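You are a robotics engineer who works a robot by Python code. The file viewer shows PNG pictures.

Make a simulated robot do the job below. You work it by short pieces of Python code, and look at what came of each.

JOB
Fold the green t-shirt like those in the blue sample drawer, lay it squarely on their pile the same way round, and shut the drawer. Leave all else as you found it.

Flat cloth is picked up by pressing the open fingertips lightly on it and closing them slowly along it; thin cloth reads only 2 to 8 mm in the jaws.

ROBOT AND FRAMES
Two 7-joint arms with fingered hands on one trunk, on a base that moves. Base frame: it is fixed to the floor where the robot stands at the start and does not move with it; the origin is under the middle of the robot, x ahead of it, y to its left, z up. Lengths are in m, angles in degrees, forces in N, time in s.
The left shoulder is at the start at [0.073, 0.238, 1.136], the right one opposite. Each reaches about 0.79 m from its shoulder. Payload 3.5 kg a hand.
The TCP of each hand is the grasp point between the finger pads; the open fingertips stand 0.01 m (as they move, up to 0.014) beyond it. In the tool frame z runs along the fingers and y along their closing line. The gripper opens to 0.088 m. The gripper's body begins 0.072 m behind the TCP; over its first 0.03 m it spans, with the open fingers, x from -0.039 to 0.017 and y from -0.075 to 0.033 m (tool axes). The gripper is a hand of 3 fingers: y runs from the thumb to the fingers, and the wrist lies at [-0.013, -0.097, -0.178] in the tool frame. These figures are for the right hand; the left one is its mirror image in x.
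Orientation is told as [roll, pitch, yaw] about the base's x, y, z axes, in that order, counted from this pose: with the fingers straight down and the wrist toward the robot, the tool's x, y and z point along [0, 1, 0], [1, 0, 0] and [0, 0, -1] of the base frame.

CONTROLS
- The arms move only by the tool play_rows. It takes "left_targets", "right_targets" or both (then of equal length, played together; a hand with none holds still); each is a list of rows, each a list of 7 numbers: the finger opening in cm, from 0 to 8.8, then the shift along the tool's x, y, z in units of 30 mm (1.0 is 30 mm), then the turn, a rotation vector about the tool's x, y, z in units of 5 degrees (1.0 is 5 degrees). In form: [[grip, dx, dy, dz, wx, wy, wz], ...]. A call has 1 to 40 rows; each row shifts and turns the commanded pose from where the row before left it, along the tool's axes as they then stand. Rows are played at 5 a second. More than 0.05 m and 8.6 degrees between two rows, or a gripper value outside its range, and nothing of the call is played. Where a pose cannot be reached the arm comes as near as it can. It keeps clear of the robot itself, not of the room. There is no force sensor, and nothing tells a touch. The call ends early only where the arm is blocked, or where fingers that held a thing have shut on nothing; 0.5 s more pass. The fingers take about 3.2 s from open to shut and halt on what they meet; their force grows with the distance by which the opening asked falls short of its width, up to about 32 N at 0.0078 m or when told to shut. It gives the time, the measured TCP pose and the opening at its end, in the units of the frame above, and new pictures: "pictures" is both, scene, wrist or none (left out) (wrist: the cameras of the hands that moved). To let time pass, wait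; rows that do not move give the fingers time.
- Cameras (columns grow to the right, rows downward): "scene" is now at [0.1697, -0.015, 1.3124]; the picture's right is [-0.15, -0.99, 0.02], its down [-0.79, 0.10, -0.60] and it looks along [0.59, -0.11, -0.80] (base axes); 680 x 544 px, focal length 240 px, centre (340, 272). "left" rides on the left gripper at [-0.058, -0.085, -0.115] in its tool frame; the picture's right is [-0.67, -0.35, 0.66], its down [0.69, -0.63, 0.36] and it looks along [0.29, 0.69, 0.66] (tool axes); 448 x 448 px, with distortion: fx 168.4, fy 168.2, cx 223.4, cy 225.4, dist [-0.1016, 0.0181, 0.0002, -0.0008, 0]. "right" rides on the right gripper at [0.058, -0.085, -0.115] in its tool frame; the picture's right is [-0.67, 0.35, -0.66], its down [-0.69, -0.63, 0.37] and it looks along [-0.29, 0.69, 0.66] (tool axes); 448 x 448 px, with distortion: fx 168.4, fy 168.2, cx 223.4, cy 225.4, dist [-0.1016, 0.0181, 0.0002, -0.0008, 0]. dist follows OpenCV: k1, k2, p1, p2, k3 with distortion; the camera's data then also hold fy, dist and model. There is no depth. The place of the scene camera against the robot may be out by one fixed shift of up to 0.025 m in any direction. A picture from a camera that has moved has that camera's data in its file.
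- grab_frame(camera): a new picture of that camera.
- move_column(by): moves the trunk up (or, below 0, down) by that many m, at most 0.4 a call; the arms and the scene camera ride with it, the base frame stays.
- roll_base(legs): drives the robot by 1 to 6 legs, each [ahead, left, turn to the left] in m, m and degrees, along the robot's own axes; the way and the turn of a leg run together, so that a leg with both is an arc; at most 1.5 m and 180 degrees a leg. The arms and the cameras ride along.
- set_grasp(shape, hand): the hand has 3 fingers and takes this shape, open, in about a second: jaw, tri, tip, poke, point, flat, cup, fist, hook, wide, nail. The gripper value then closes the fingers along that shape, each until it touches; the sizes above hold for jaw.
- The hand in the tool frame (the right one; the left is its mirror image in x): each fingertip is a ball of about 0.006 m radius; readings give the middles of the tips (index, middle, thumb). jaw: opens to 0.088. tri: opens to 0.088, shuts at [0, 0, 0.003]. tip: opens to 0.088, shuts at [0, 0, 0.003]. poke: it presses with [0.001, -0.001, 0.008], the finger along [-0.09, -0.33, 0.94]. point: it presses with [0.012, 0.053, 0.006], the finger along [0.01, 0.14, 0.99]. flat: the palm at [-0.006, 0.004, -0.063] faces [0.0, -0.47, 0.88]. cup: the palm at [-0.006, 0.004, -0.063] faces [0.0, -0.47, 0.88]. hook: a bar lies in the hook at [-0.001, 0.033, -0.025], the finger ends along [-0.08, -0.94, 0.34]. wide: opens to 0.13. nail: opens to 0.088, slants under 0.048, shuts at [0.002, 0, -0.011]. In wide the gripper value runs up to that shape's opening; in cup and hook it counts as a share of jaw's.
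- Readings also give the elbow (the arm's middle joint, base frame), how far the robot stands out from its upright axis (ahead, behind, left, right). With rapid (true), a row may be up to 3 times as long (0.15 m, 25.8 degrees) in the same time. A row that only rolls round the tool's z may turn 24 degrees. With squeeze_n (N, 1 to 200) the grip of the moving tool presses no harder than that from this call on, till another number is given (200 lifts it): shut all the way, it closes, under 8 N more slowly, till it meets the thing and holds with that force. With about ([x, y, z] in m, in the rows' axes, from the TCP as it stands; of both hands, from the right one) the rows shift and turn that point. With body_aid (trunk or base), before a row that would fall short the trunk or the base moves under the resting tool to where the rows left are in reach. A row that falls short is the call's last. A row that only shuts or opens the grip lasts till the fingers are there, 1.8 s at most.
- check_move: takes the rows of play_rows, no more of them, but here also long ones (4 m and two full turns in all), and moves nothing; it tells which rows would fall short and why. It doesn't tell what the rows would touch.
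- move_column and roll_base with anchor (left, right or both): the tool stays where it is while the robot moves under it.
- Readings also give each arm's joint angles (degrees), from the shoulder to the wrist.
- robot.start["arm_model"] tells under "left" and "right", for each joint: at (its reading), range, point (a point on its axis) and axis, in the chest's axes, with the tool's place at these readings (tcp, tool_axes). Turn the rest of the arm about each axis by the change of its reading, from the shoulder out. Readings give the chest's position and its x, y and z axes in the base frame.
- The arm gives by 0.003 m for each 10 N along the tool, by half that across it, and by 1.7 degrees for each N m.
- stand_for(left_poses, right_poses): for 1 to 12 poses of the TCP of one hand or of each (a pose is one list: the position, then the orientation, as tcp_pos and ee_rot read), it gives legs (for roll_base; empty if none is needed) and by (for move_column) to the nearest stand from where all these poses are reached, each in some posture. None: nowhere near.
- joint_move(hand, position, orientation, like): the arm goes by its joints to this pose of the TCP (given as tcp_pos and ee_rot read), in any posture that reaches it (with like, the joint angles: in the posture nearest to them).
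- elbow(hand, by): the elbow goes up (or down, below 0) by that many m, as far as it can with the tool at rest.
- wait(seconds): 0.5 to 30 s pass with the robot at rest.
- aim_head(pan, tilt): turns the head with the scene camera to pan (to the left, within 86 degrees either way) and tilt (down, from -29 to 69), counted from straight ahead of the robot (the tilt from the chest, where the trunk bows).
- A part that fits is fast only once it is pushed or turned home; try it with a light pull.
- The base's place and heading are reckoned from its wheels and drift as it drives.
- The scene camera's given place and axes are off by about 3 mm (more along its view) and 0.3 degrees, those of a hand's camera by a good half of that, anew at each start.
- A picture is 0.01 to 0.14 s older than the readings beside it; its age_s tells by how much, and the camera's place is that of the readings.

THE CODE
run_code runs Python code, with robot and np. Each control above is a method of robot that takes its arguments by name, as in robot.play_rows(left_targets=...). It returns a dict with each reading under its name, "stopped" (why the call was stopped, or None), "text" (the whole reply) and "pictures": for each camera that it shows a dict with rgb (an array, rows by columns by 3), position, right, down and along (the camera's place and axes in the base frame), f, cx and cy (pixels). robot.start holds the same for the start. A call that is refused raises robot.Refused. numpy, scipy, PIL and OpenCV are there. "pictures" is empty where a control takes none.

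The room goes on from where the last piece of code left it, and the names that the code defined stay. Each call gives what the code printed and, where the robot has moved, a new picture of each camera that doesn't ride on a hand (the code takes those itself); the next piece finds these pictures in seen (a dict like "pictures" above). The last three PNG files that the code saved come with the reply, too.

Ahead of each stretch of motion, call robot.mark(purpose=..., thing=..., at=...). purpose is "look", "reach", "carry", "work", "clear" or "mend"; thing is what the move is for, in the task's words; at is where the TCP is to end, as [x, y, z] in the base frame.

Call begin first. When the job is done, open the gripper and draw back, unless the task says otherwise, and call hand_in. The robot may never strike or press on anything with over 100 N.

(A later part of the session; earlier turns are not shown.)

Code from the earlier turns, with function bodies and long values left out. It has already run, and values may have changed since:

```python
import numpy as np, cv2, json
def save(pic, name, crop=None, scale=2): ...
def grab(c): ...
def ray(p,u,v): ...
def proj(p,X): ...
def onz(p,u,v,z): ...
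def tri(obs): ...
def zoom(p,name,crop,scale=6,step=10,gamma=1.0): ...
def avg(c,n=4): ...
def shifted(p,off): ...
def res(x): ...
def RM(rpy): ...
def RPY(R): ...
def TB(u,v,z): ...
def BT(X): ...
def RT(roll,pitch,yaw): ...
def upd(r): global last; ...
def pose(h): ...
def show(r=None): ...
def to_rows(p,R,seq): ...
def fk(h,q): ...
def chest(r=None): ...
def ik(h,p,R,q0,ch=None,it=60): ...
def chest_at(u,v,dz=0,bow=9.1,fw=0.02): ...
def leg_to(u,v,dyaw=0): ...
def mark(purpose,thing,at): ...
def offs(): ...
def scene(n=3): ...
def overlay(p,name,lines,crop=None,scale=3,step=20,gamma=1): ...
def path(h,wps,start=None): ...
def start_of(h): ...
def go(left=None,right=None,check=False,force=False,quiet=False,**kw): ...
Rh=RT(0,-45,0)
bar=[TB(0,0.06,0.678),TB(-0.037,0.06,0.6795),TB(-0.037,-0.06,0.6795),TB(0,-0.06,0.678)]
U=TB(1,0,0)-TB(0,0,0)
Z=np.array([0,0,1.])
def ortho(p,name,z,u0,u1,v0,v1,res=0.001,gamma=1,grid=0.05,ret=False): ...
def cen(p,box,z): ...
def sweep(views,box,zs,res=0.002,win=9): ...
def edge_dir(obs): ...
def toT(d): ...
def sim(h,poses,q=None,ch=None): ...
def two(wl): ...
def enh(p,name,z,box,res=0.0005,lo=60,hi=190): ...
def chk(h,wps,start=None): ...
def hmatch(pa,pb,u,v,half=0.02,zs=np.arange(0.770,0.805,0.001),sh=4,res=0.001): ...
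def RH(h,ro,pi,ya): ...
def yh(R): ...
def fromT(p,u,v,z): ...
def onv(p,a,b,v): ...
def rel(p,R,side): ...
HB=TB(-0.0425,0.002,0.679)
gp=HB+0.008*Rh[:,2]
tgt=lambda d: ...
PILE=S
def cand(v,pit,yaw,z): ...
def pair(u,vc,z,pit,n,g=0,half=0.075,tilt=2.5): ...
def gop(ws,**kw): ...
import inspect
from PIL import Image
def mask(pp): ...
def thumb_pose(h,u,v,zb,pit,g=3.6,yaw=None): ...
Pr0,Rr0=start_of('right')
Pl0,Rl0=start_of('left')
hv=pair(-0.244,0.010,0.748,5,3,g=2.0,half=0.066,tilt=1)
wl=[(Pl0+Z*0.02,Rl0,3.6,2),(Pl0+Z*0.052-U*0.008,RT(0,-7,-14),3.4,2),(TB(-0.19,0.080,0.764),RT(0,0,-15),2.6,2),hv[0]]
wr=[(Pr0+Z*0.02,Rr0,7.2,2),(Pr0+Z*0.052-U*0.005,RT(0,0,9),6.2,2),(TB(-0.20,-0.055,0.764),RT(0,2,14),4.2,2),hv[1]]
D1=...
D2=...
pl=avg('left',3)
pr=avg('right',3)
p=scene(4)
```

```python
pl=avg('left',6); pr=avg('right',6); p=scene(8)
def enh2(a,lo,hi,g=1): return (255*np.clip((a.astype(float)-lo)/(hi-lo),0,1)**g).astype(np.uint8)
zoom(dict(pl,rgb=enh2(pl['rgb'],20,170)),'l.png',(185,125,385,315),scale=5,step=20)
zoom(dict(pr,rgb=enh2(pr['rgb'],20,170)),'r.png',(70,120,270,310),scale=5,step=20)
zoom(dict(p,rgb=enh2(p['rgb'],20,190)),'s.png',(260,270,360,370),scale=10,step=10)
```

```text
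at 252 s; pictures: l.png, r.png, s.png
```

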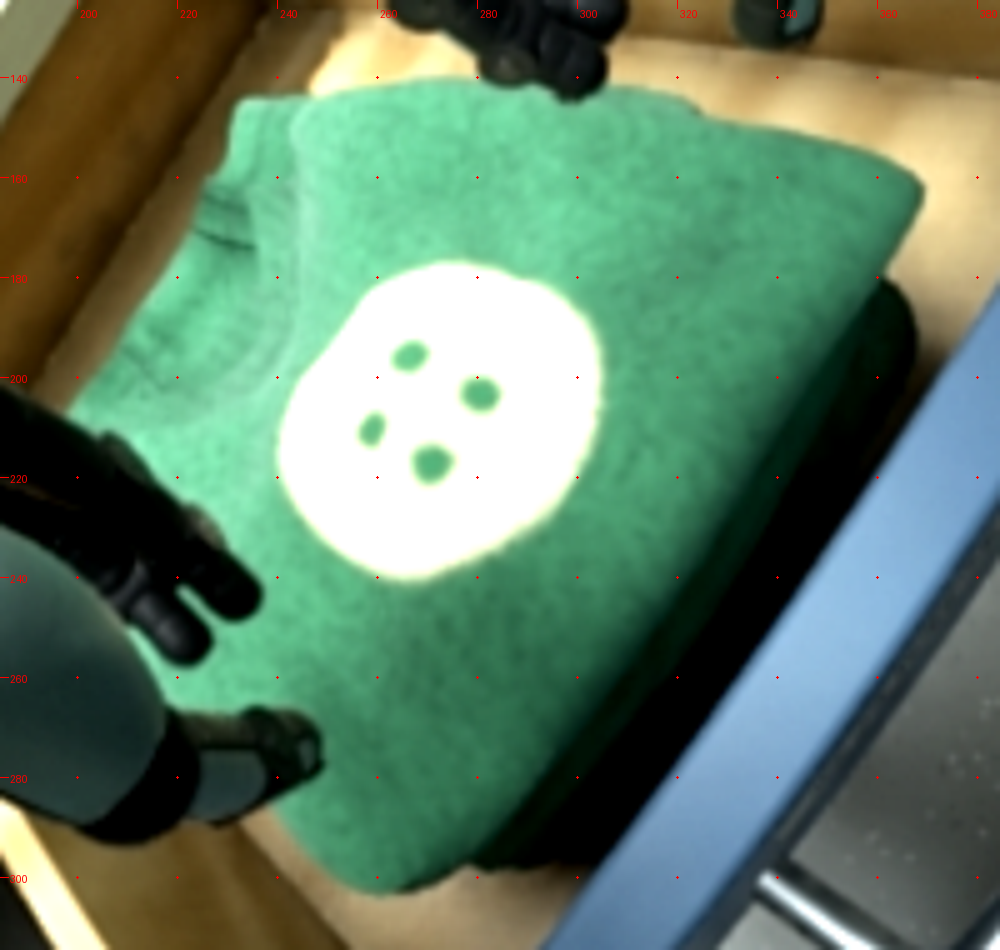

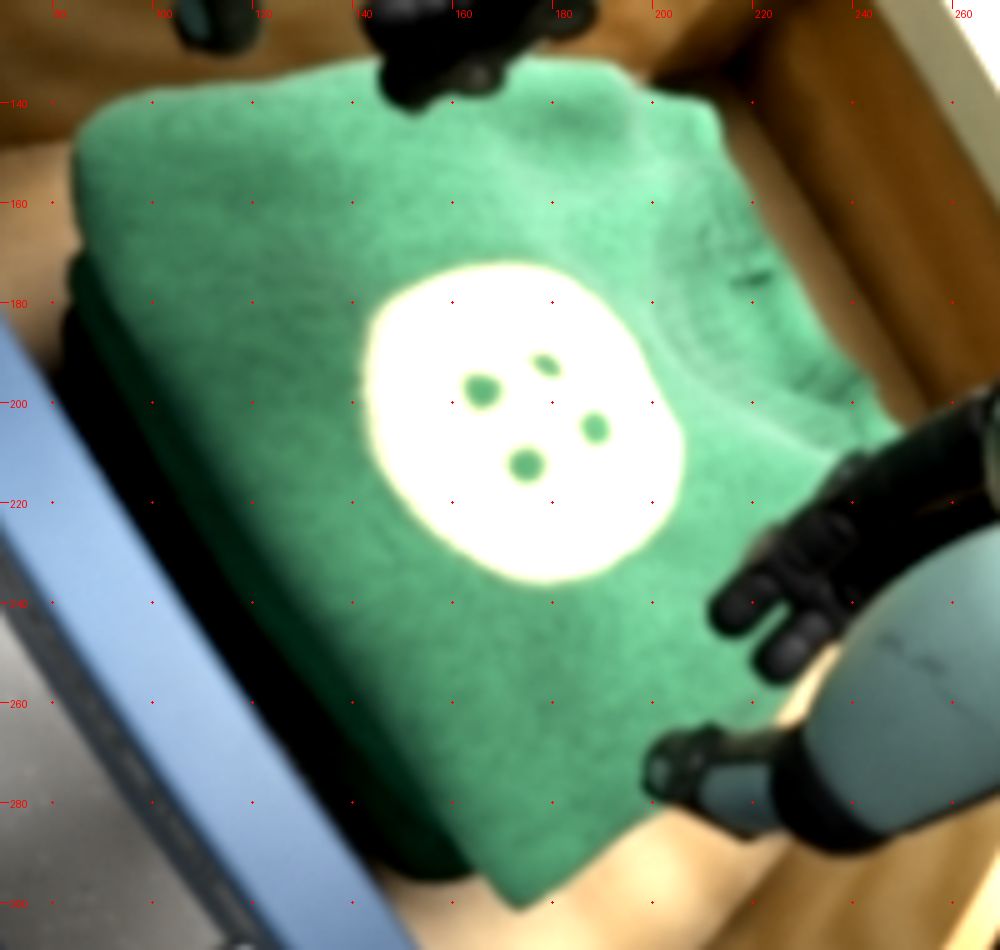

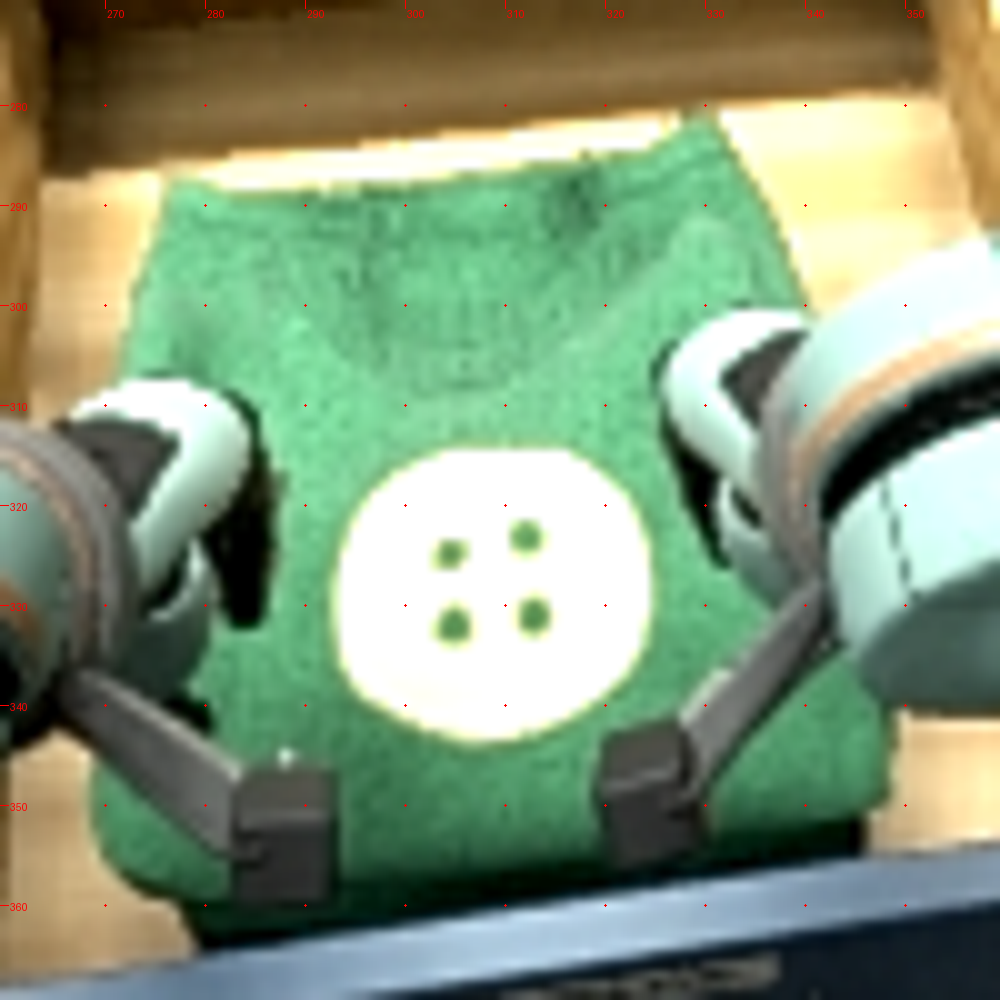

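```python
for n,obs in [('far L',[(p,304.5,324.7),(pl,259,210.5),(pr,178.7,192.5)]),('far R',[(p,312,323),(pl,266.7,195.7),(pr,188.5,205)]),('near L',[(p,305,332),(pl,271,217.3),(pr,166,197.7)]),('near R',[(p,313,331),(pl,280.7,203.3),(pr,175,212.5)]),
  ('fold R',[(p,348,349),(pl,369,162),(pr,173.5,301)]),('fold L',[(p,270.5,355),(pl,257,302),(pr,86,146)]),('hem R',[(p,331,281),(pl,232,145)]),('hem L',[(p,276.5,287.5),(pr,212,140)]),('shoulder R',[(p,330,291),(pl,243,150)]),('shoulder L',[(p,275,295),(pr,193,133)])]:
    X,e=tri(obs);print(n,BT(X).round(4),e)
out=[TB(u,v,0.678) for u,v in [(-0.304,0.100),(-0.302,-0.083),(-0.082,-0.078),(-0.067,-0.03),(-0.08,0.02),(-0.07,0.074),(-0.09,0.118),(-0.304,0.100)]]
out2=[x+Z*0.022 for x in out]
overlay(p,'s.png',[out2],crop=(245,260,375,385),scale=7,gamma=0.7)
print(BT(gp),BT(bar),BT(HB) if np.size(HB)==3 else HB, RPY(Rh))
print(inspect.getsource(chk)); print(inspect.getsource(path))
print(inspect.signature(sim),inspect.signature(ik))
```

```text
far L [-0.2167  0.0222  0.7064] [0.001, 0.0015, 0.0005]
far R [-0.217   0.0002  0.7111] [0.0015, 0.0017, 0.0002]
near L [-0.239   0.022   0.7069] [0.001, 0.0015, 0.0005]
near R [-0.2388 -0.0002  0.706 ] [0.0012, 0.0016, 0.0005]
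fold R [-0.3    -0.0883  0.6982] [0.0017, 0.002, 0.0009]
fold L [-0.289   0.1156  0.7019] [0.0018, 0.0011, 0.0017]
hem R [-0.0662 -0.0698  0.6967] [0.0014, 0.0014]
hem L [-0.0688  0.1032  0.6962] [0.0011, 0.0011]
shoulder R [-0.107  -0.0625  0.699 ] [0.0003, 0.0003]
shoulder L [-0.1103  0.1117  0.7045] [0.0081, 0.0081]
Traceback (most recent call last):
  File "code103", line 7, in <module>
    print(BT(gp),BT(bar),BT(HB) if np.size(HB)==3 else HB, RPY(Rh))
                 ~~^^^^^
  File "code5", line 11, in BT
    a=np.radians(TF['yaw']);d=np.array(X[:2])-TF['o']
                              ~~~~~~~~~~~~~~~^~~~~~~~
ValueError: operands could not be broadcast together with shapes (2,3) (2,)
at 252 s; pictures: s.png
```

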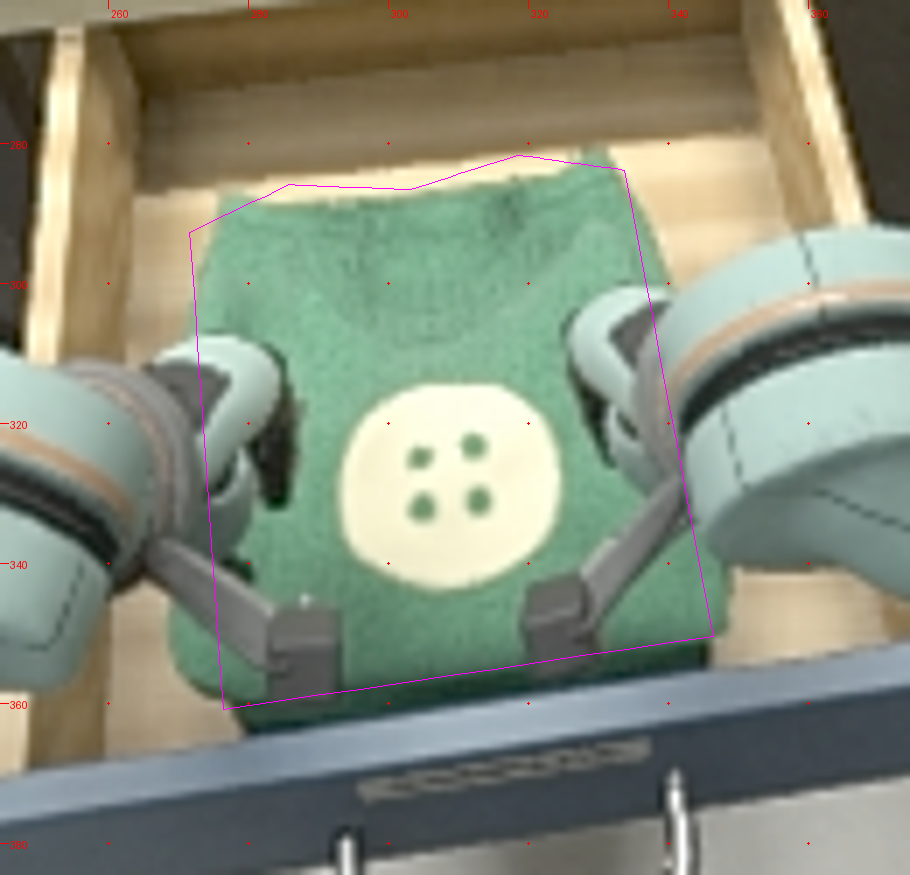

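```python
print(BT(gp), np.array(HB).round(3), np.array(bar).round(3))
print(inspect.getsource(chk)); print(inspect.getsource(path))
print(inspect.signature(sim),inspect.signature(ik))
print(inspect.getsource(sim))
zoom(pl,'l.png',(200,150,448,448),scale=3.5,step=20)
zoom(pr,'r.png',(0,150,260,448),scale=3.5,step=20)
zoom(p,'s.png',(225,335,405,410),scale=6,step=10)
```

```text
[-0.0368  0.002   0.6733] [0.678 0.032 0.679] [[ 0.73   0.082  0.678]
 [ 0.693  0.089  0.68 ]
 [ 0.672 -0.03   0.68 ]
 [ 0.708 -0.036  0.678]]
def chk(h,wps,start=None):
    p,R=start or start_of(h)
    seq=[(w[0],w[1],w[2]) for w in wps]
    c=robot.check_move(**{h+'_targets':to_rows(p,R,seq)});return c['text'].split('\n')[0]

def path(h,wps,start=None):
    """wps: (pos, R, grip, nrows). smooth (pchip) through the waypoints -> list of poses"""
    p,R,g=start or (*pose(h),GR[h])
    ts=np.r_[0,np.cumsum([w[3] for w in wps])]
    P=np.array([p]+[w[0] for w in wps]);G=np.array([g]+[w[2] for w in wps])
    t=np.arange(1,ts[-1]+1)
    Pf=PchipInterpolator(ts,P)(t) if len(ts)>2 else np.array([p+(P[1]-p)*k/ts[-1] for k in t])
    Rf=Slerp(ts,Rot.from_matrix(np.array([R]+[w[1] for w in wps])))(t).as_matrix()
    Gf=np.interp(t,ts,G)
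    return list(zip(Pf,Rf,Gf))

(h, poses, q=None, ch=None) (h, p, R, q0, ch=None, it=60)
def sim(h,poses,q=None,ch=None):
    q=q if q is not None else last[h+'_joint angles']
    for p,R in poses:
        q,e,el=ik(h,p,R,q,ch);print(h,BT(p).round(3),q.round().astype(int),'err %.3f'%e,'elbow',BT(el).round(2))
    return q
at 252 s; pictures: l.png, r.png, s.png
```

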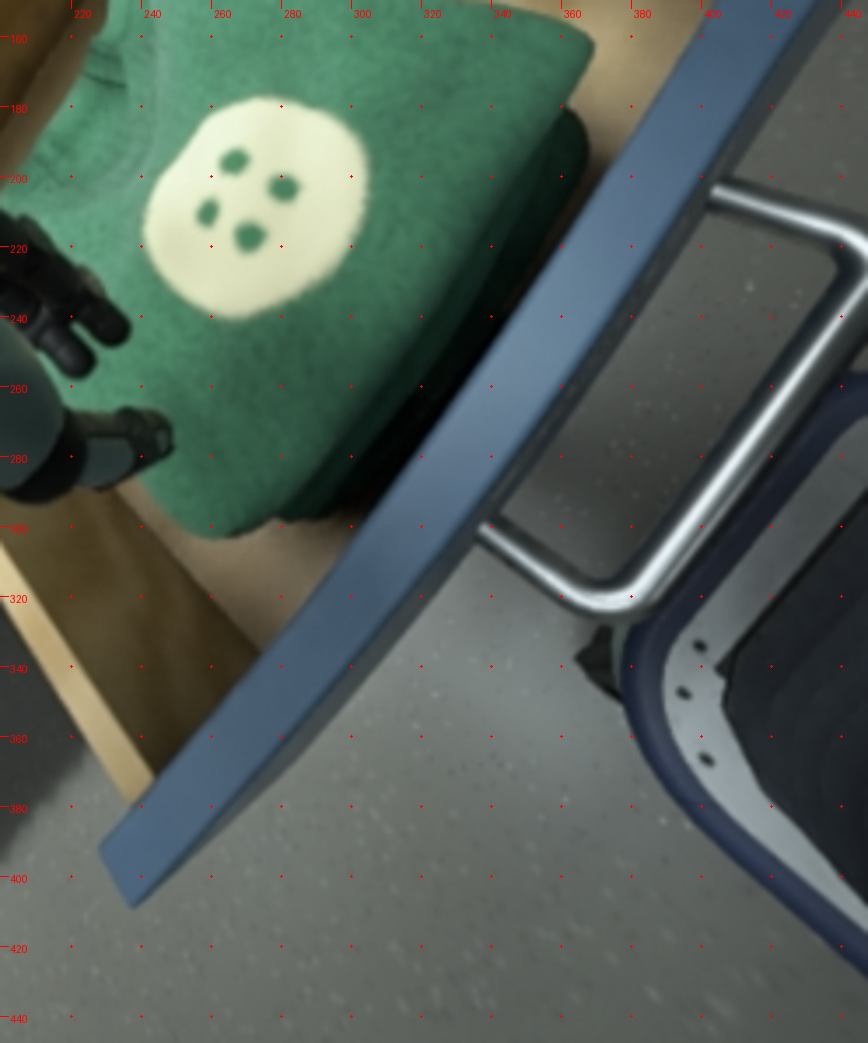

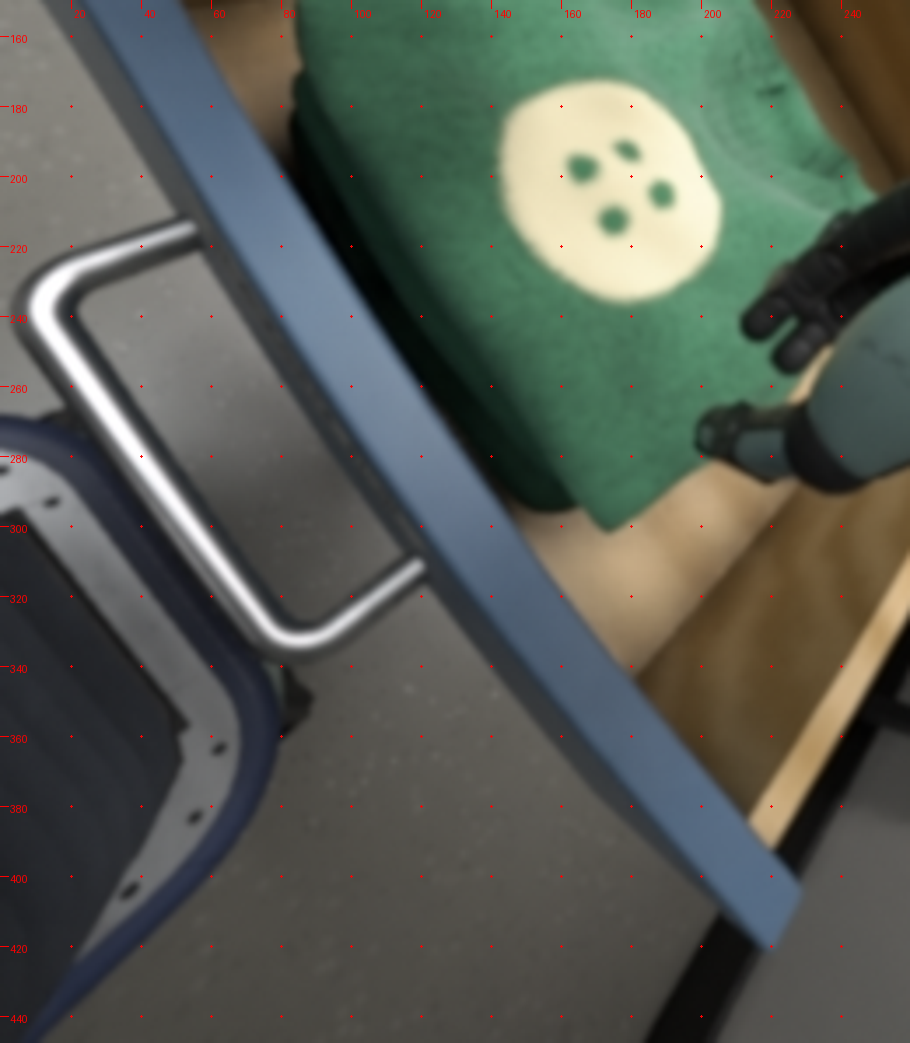

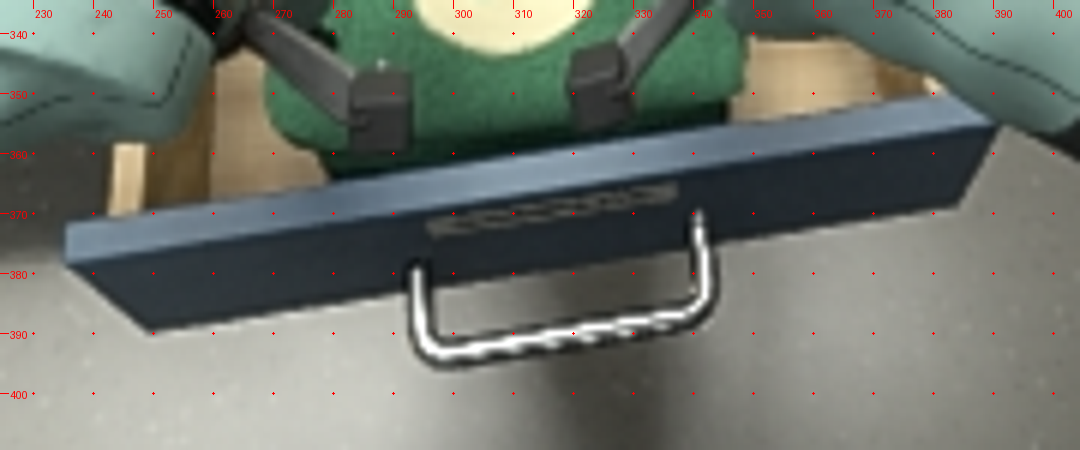

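```python
for n,obs in [('face top L',[(p,235.5,378),(pl,237.5,409)]),('face top R',[(p,391,355),(pr,219,421.5)]),('post L',[(p,293.7,378.5),(pl,337,300),(pr,56,215.5)]),('post R',[(p,340.8,369.5),(pl,402,204),(pr,121,311.5)]),('bar L',[(p,296,392),(pl,372,322),(pr,11,236)]),('bar R',[(p,342,385),(pr,85,333)])]:
    X,e=tri(obs);print(n,BT(X).round(4),e)
for pit,yaw in [(-35,-45),(-45,-40),(-45,-30),(-35,-30),(-55,-35)]:
    R=RT(0,pit,yaw);v=0.115;z=0.682
    w=[(TB(-0.30,0.10,0.81),RT(0,-10,-25),0),(TB(-0.385,v+0.01,0.79),RT(0,pit*0.8,yaw),0),(TB(-0.38,v,z),R,0),(TB(-0.2,v,z),R,0),(TB(-0.012,v,z),R,0)]
    print(pit,yaw,chk('left',w))
```

```text
face top L [-0.3491  0.1805  0.7493] [0.0018, 0.0018]
face top R [-0.3456 -0.1839  0.7488] [0.0001, 0.0001]
post L [-0.3476  0.0592  0.6755] [0.0015, 0.0019, 0.0014]
post R [-0.3458 -0.0621  0.6831] [0.0022, 0.0026, 0.0017]
bar L [-0.3826  0.0538  0.6817] [0.0022, 0.0016, 0.0027]
bar R [-0.3805 -0.0596  0.6804] [0.0001, 0.0001]
-35 -45 left hand would fall short: row 5 (row 5: the arm is stretched; short by 0.035 m and 0.0 degrees; the last pose is in reach with the trunk moved by -0.1 m; with body_aid the robot looks for a place from which the rows are in reach)
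-45 -40 left hand would fall short: row 5 (row 5: the arm is stretched; short by 0.043 m and 0.0 degrees; the last pose is in reach with the trunk moved by -0.1 m; with body_aid the robot looks for a place from which the rows are in reach)
-45 -30 left hand would fall short: row 3, 4, 5 (row 3: the arm would meet the robot's body; short by 0.023 m and 2.0 degrees; the last pose is in reach with the trunk moved by -0.1 m; with body_aid the robot looks for a place from which the rows are in reach)
-35 -30 every row is in reach
-55 -35 left hand would fall short: row 3, 4, 5 (row 3: the arm would meet the robot's body; short by 0.036 m and 4.0 degrees; the last pose is in reach with the trunk moved by -0.1 m; with body_aid the robot looks for a place from which the rows are in reach)
at 252 s; pictures: scene
```

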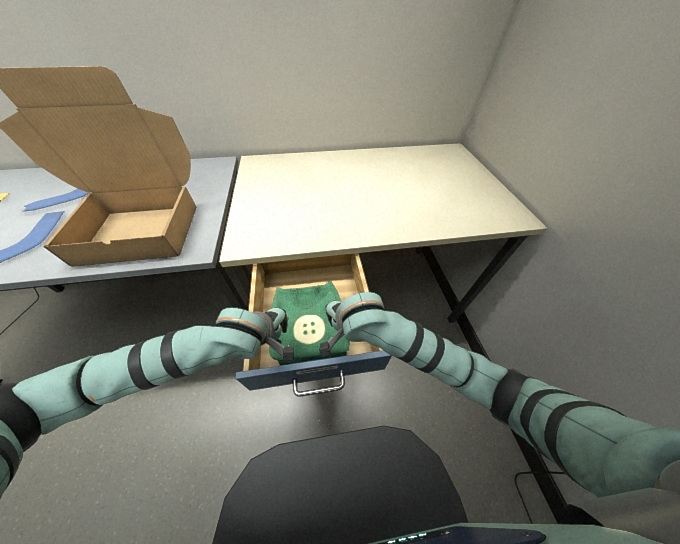

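```python
zoom(pl,'l.png',(225,0,380,160),scale=6,step=20,gamma=0.6)
P,R=pose('right')
for n,q in [('tip',(301,143)),('dip',(284,141)),('mid',(264,127)),('mid2',(252,108)),('pip',(241,88)),('prox',(243,55)),('prox2',(254,15)),('thumb tip',(338,133)),('thumb ip',(364,62))]:
    o,d=ray(pl,*q);ot=R.T@(o-P);dt=R.T@d;t=(0.005-ot[0])/dt[0];X=ot+t*dt
    print(n,X.round(3),[ (a,round(X[1]*np.cos(np.radians(a))+X[2]*np.sin(np.radians(a)),4),round(X[1]*np.sin(np.radians(a))-X[2]*np.cos(np.radians(a)),3)) for a in (35,45)])
for pit,yaw,ue in [(-35,-10,0.0),(-35,-10,0.02),(-40,-10,0.0),(-40,-10,0.02),(-45,0,0.0),(-45,0,0.02)]:
    R=RT(0,-35,-33);v=0.115;z=0.682
    w=[(TB(-0.30,0.10,0.81),RT(0,-10,-25),0),(TB(-0.385,v+0.01,0.79),RT(0,-28,-33),0),(TB(-0.38,v,z),R,0),(TB(-0.2,v,z),RT(0,(pit-35)/2,(yaw-33)/2),0),(TB(ue,v,z),RT(0,pit,yaw),0)]
    print(pit,yaw,ue,chk('left',w))
```

```text
tip [0.005 0.019 0.012] [(35, np.float64(0.0218), np.float64(0.001)), (45, np.float64(0.0213), np.float64(0.005))]
dip [0.005 0.034 0.004] [(35, np.float64(0.0303), np.float64(0.016)), (45, np.float64(0.0271), np.float64(0.021))]
mid [ 0.005  0.043 -0.019] [(35, np.float64(0.0244), np.float64(0.041)), (45, np.float64(0.017), np.float64(0.045))]
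mid2 [ 0.005  0.041 -0.043] [(35, np.float64(0.009), np.float64(0.059)), (45, np.float64(-0.0014), np.float64(0.059))]
pip [ 0.005  0.037 -0.063] [(35, np.float64(-0.0054), np.float64(0.073)), (45, np.float64(-0.0179), np.float64(0.071))]
prox [ 0.005  0.02  -0.081] [(35, np.float64(-0.03), np.float64(0.077)), (45, np.float64(-0.043), np.float64(0.071))]
prox2 [ 0.005  0.002 -0.092] [(35, np.float64(-0.0516), np.float64(0.077)), (45, np.float64(-0.0641), np.float64(0.067))]
thumb tip [ 0.005 -0.016  0.007] [(35, np.float64(-0.0092), np.float64(-0.015)), (45, np.float64(-0.0065), np.float64(-0.016))]
thumb ip [ 0.005 -0.04  -0.043] [(35, np.float64(-0.057), np.float64(0.012)), (45, np.float64(-0.0583), np.float64(0.002))]
-35 -10 0.0 every row is in reach
-35 -10 0.02 left hand would fall short: row 5 (row 5: joint 7 at its end (1 is at the shoulder); short by 0.012 m and 1.0 degrees; the last pose is in reach with the trunk moved by -0.1 m; with body_aid the robot looks for a place from which the rows are in reach)
-40 -10 0.0 every row is in reach
-40 -10 0.02 left hand would fall short: row 5 (row 5: joint 7 at its end (1 is at the shoulder); short by 0.021 m and 1.0 degrees; the last pose is in reach with the trunk moved by -0.1 m; with body_aid the robot looks for a place from which the rows are in reach)
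-45 0 0.0 left hand would fall short: row 4, 5 (row 4: the arm would meet the robot's body; short by 0.179 m and 17.0 degrees; the last pose is in reach with the trunk moved by -0.05 m; with body_aid the robot looks for a place from which the rows are in reach)
-45 0 0.02 left hand would fall short: row 4, 5 (row 4: the arm would meet the robot's body; short by 0.179 m and 17.0 degrees; the last pose is in reach with the trunk moved by -0.1 m; with body_aid the robot looks for a place from which the rows are in reach)
at 252 s; pictures: scene, l.png
```

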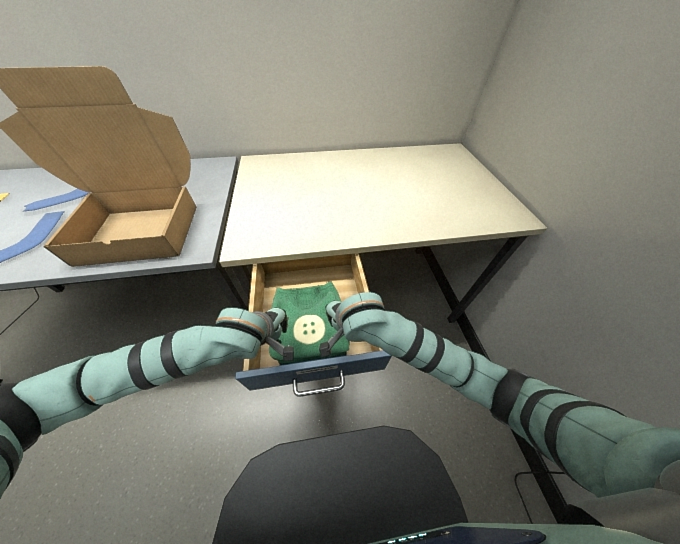

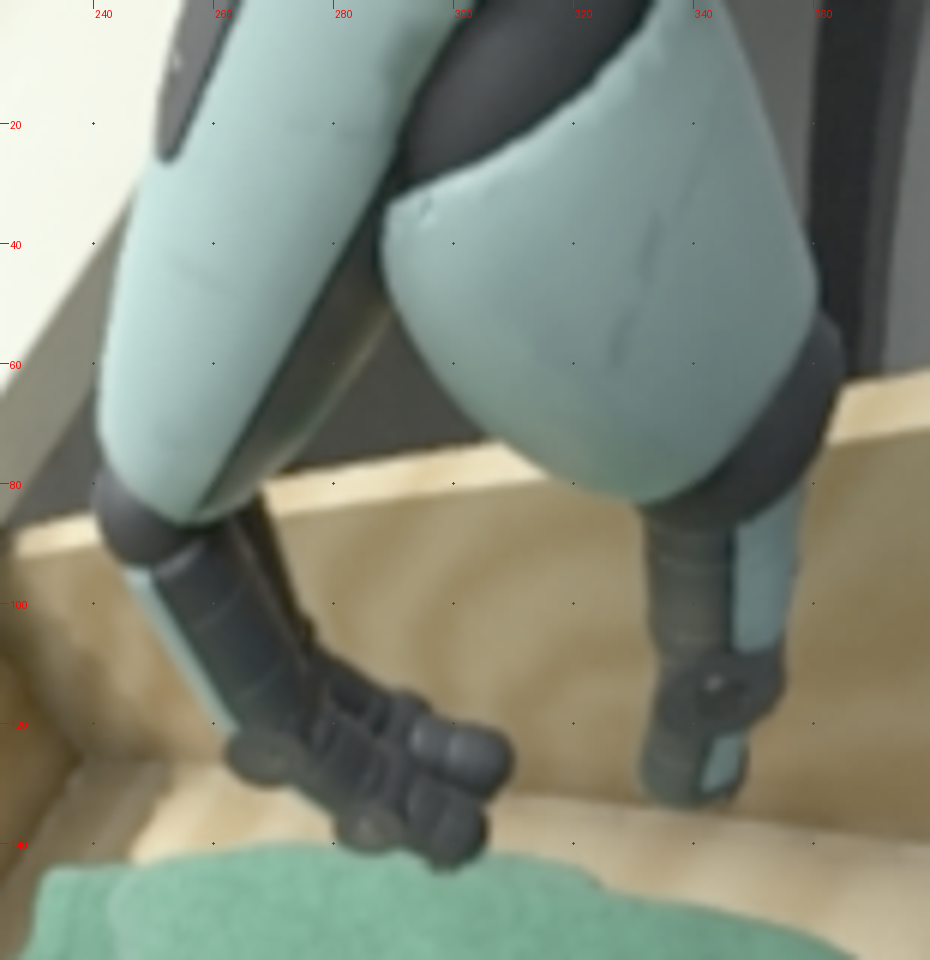

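```python
wl=[(TB(-0.322,0.098,0.800),RT(0,-8,-22),1.0,3),(TB(-0.378,0.118,0.786),RT(0,-24,-31),0.3,3),(TB(-0.386,0.116,0.73),RT(0,-32,-33),0,2),(TB(-0.381,0.114,0.685),RT(0,-33,-33),0,3)]
wr=[(TB(-0.295,-0.11,0.825),RT(0,2,18),3.0,3),(TB(-0.345,-0.23,0.885),RT(0,-8,20),5.0,5),(TB(-0.36,-0.27,0.90),RT(0,-12,20),6.0,3)]
push=[(TB(-0.36,0.114,0.685),RT(0,-33,-33),0,2),(TB(-0.2,0.112,0.685),RT(0,-33,-27),0,8),(TB(-0.05,0.110,0.685),RT(0,-33,-18),0,8),(TB(-0.015,0.110,0.685),RT(0,-33,-18),0,4)]
go(left=wl+push,right=wr,check=True)
```

```text
left_targets 33 max step 0.031 6.1
right_targets 33 max step 0.032 2.0
right hand would fall short: row 6, 7, 8, 9, 10, 11 (row 6: joint 4 at its end (1 is at the shoulder); short by 0.008 m and 1.0 degrees; the last pose is in reach with the trunk moved by 0.1 m; with body_aid the robot looks for a place from which the rows are in reach)
left fingertips at the last pose, as now bent (base frame): [[0.735, 0.12, 0.691], [0.741, 0.133, 0.691], [0.713, 0.137, 0.674]]
right fingertips at the last pose, as now bent (base frame): [[0.331, -0.173, 0.9], [0.333, -0.187, 0.899], [0.3, -0.183, 0.893]]
NOT PLAYED
at 252 s; pictures: scene
```

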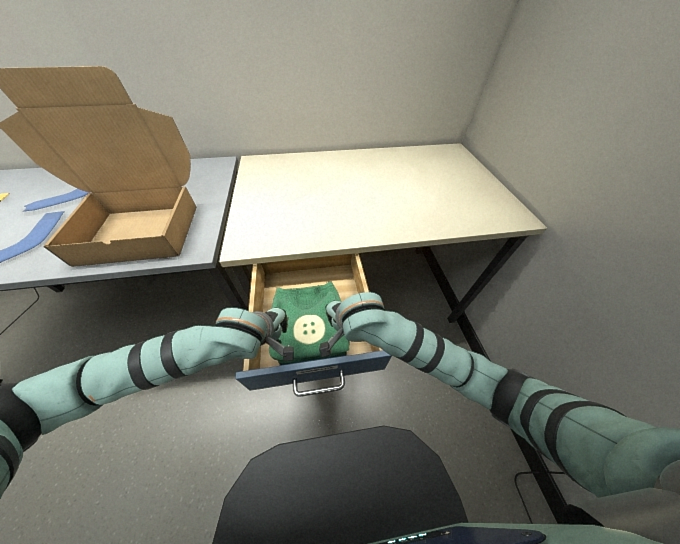

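```python
wr=[(TB(-0.285,-0.11,0.808),RT(0,3,18),3.0,3),(TB(-0.31,-0.23,0.825),RT(0,-2,18),5.0,5),(TB(-0.32,-0.28,0.825),RT(0,-5,18),6.0,3)]
mark('reach','blue sample drawer',wl[-1][0])
r=go(left=wl,right=wr)
if r:
    pl=avg('left',3); pr=avg('right',3); p=scene(8)
    ortho(p,'o.png',0.70,-0.42,0.02,-0.22,0.22,res=0.0005,gamma=0.7)
    Image.fromarray(np.hstack([pl['rgb'],pr['rgb']])).resize((1792,896),Image.BICUBIC).save('w.png')
    go(left=push,check=True)
```

```text
left_targets 11 max step 0.031 6.1
right_targets 11 max step 0.027 1.0
{"left joints allow a turn about the tool's z of": [250.0, -110.0], "right joints allow a turn about the tool's z of": [100.0, -290.0]}
t 254.9 stopped: None
left T [-0.3804  0.1113  0.6856] [  0.2 -32.5 -33.1] gap 0.0 elbow [-0.61  0.44  0.95] q [8.7, 53.4, -70.4, 111.3, -65.8, -41.3, 121.9]
right T [-0.3207 -0.2813  0.8242] [-0.  -4.8 17.9] gap 0.0608 elbow [-0.64 -0.52  0.98] q [-3.0, 58.5, -15.7, 137.6, 47.6, -70.1, 52.3]
base [-0.682 -0.023  0.   ] 0.0 chest [-0.671 -0.025  1.153] bow 7.8 [-0.23, 0.225] [0.42, 0.26, 0.53, 0.57]
left_targets 22 max step 0.022 1.1
every row is in reach
left fingertips at the last pose, as now bent (base frame): [[0.722, 0.126, 0.683], [0.732, 0.138, 0.684], [0.723, 0.135, 0.681]]
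at 255 s; pictures: scene, o.png, w.png
```

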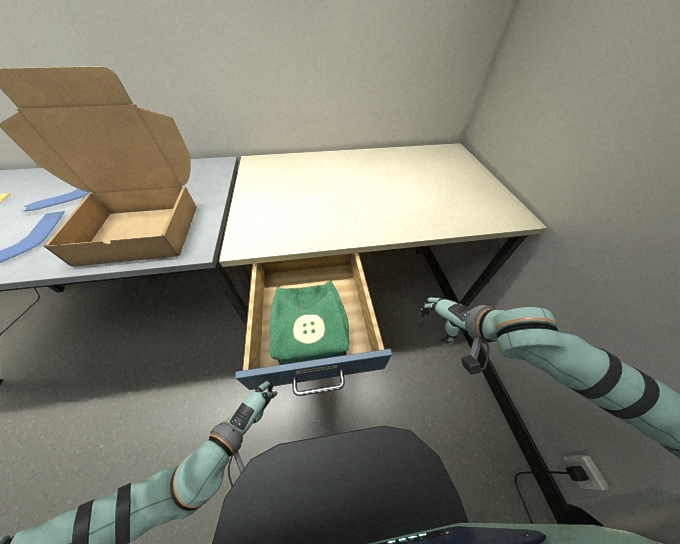

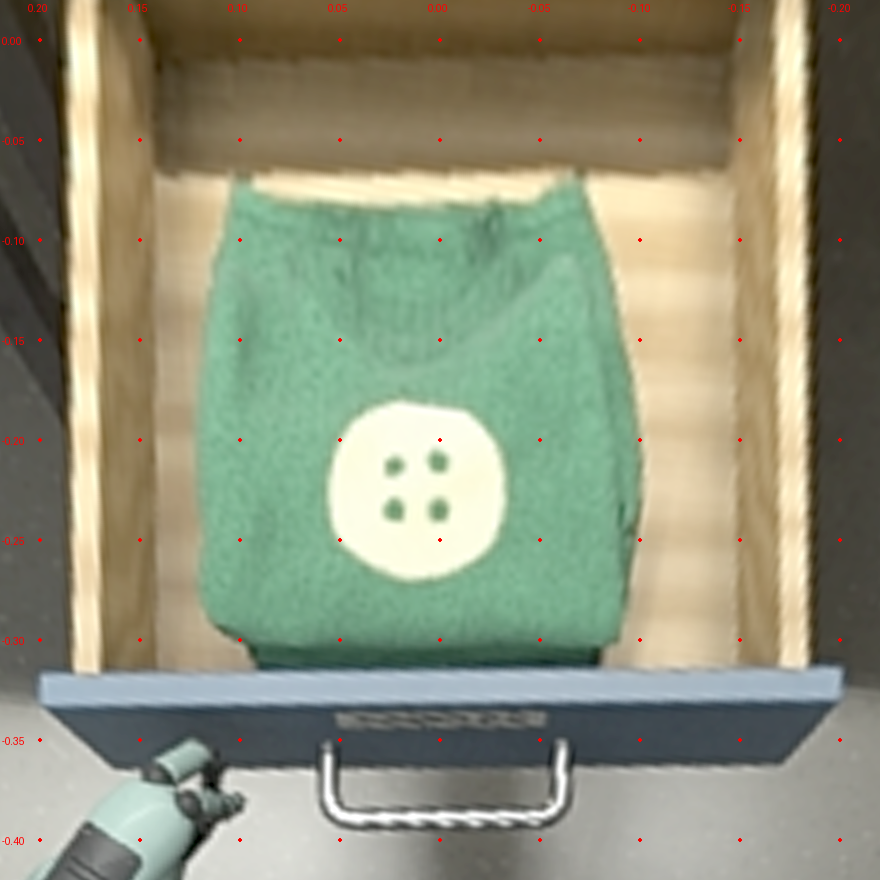

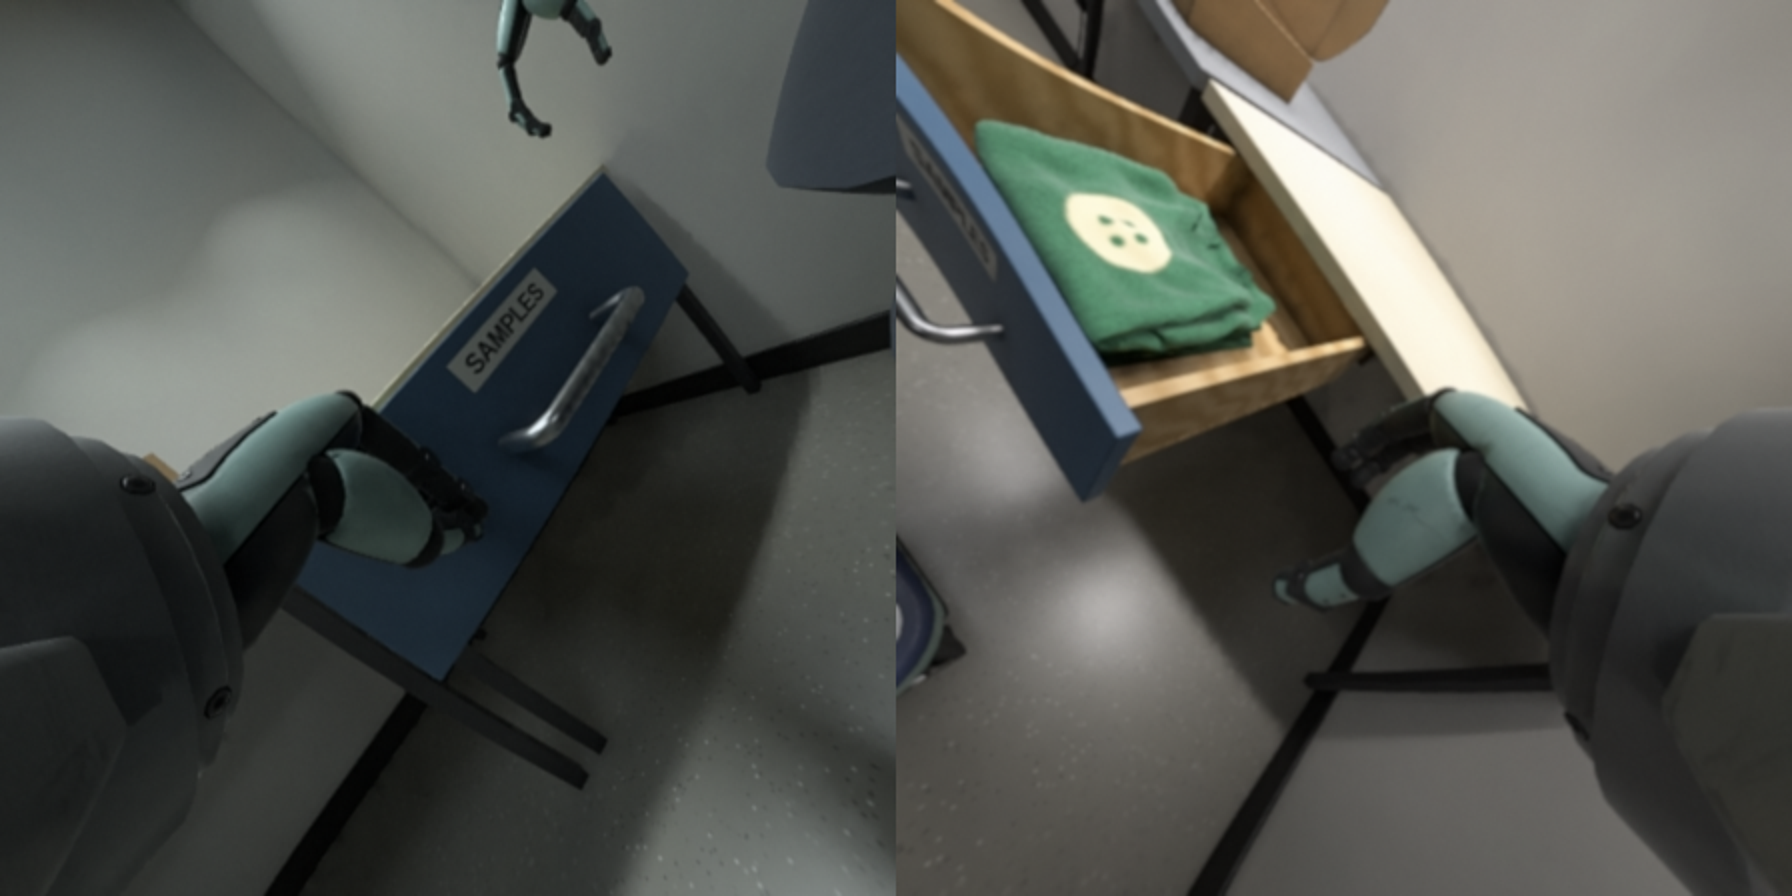

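```python
pr=avg('right',8)
zoom(dict(pr,rgb=enh2(pr['rgb'],10,190,0.9)),'r.png',(30,50,200,190),scale=7,step=20)
a,us,vs=ortho(p,'',0.70,-0.33,-0.04,-0.13,0.15,res=0.0004,ret=True)
b,_,_=ortho(PILE,'',0.678,-0.33,-0.04,-0.13,0.15,res=0.0004,ret=True)
Image.fromarray(np.hstack([enh2(a,30,180),enh2(b,30,200)])).save('cmp.png')
```

```text
at 255 s; pictures: r.png, cmp.png
```

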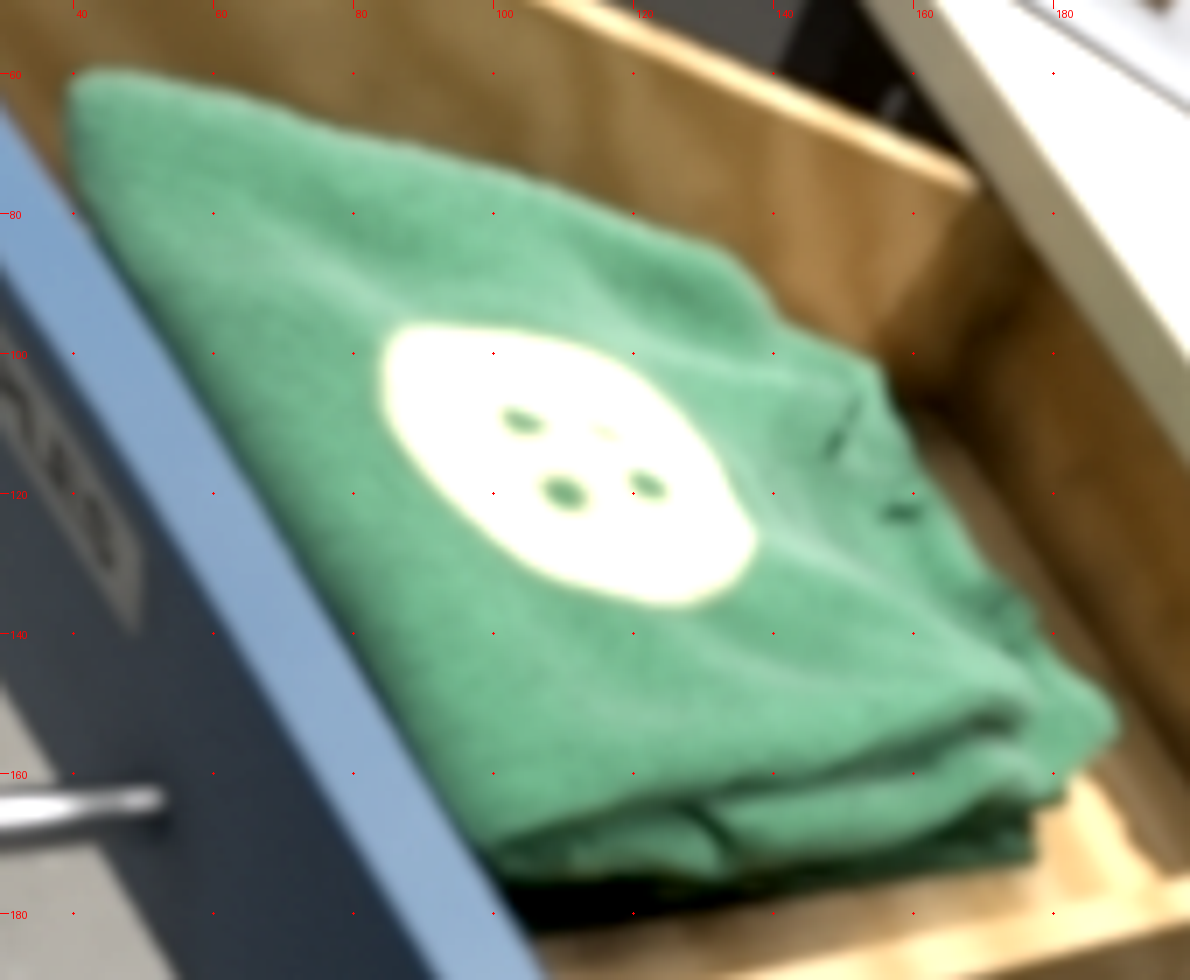

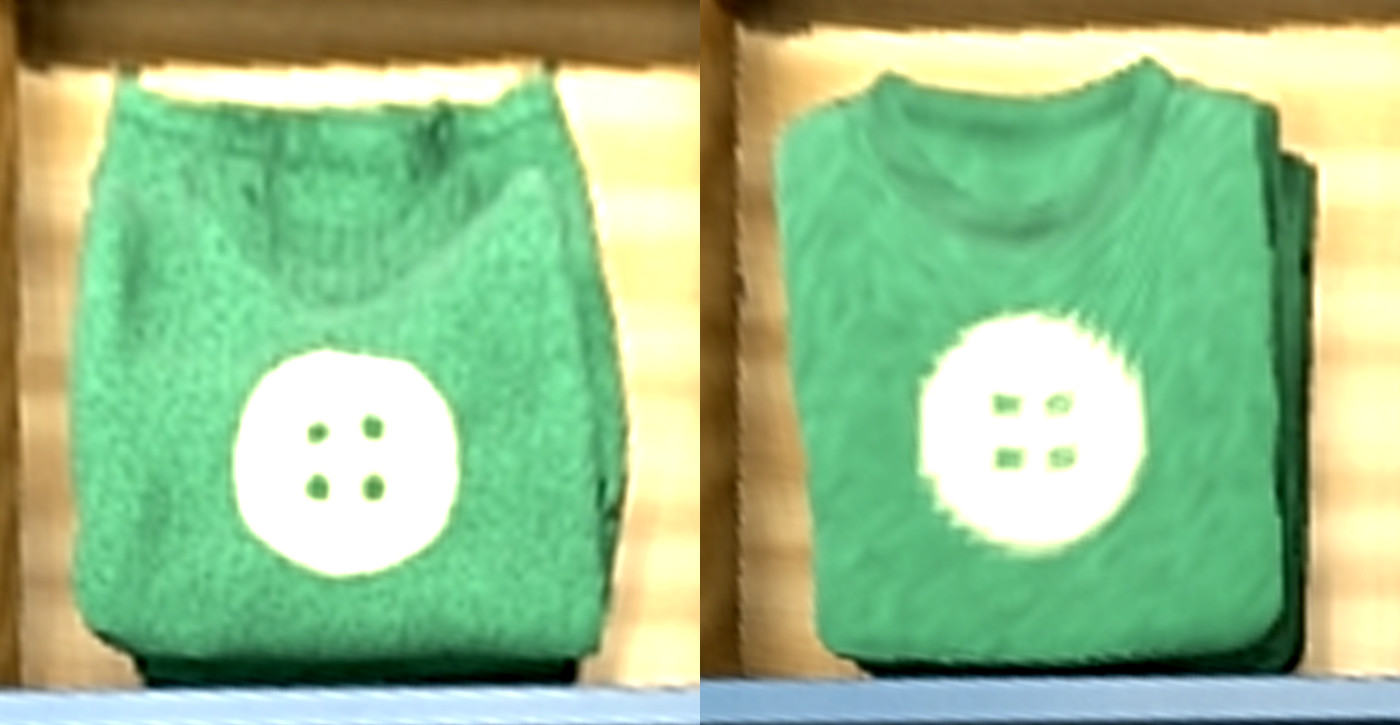

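```python
hv=pair(-0.120,0.014,0.748,0,3,g=4.0,half=0.070,tilt=1)
wl=[(TB(-0.386,0.116,0.745),RT(0,-30,-33),0.5,2),(TB(-0.368,0.114,0.795),RT(0,-22,-30),1.2,2),(TB(-0.27,0.10,0.805),RT(0,-9,-22),2.4,3),(TB(-0.155,0.088,0.775),RT(0,-1,-16),3.6,4),hv[0]]
wr=[(TB(-0.305,-0.255,0.825),RT(0,-5,18),5.6,3),(TB(-0.235,-0.16,0.815),RT(0,-3,18),5.0,4),(TB(-0.145,-0.07,0.778),RT(0,0,17),4.2,4),hv[1]]
mark('mend','green t-shirt',(hv[0][0]+hv[1][0])/2)
r=go(left=wl,right=wr)
if r:
    pl=avg('left',8); pr=avg('right',8); p=scene(4)
    zoom(dict(pl,rgb=enh2(pl['rgb'],20,170)),'l.png',(200,110,400,340),scale=4.5,step=20)
    zoom(dict(pr,rgb=enh2(pr['rgb'],20,170)),'r.png',(50,110,250,340),scale=4.5,step=20)
```

```text
left_targets 14 max step 0.038 5.1
right_targets 14 max step 0.039 0.8
{"left joints allow a turn about the tool's z of": [30.0, -110.0], "right joints allow a turn about the tool's z of": [80.0, -80.0]}
t 258.2 stopped: None
left T [-0.1208  0.0816  0.7482] [ -0.2   0.2 -15. ] gap 0.0389 elbow [-0.39  0.34  1.  ] q [56.2, 38.0, -66.1, 85.5, 47.2, -61.8, 71.7]
right T [-0.1198 -0.0571  0.7477] [ 0.1  0.  16.8] gap 0.04 elbow [-0.42 -0.3   0.93] q [44.5, 15.9, -40.8, 78.4, 36.4, -74.6, 55.3]
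base [-0.682 -0.022  0.   ] 0.0 chest [-0.668 -0.024  1.153] bow 7.9 [-0.23, 0.225] [0.62, 0.26, 0.43, 0.35]
at 258 s; pictures: scene, l.png, r.png
```

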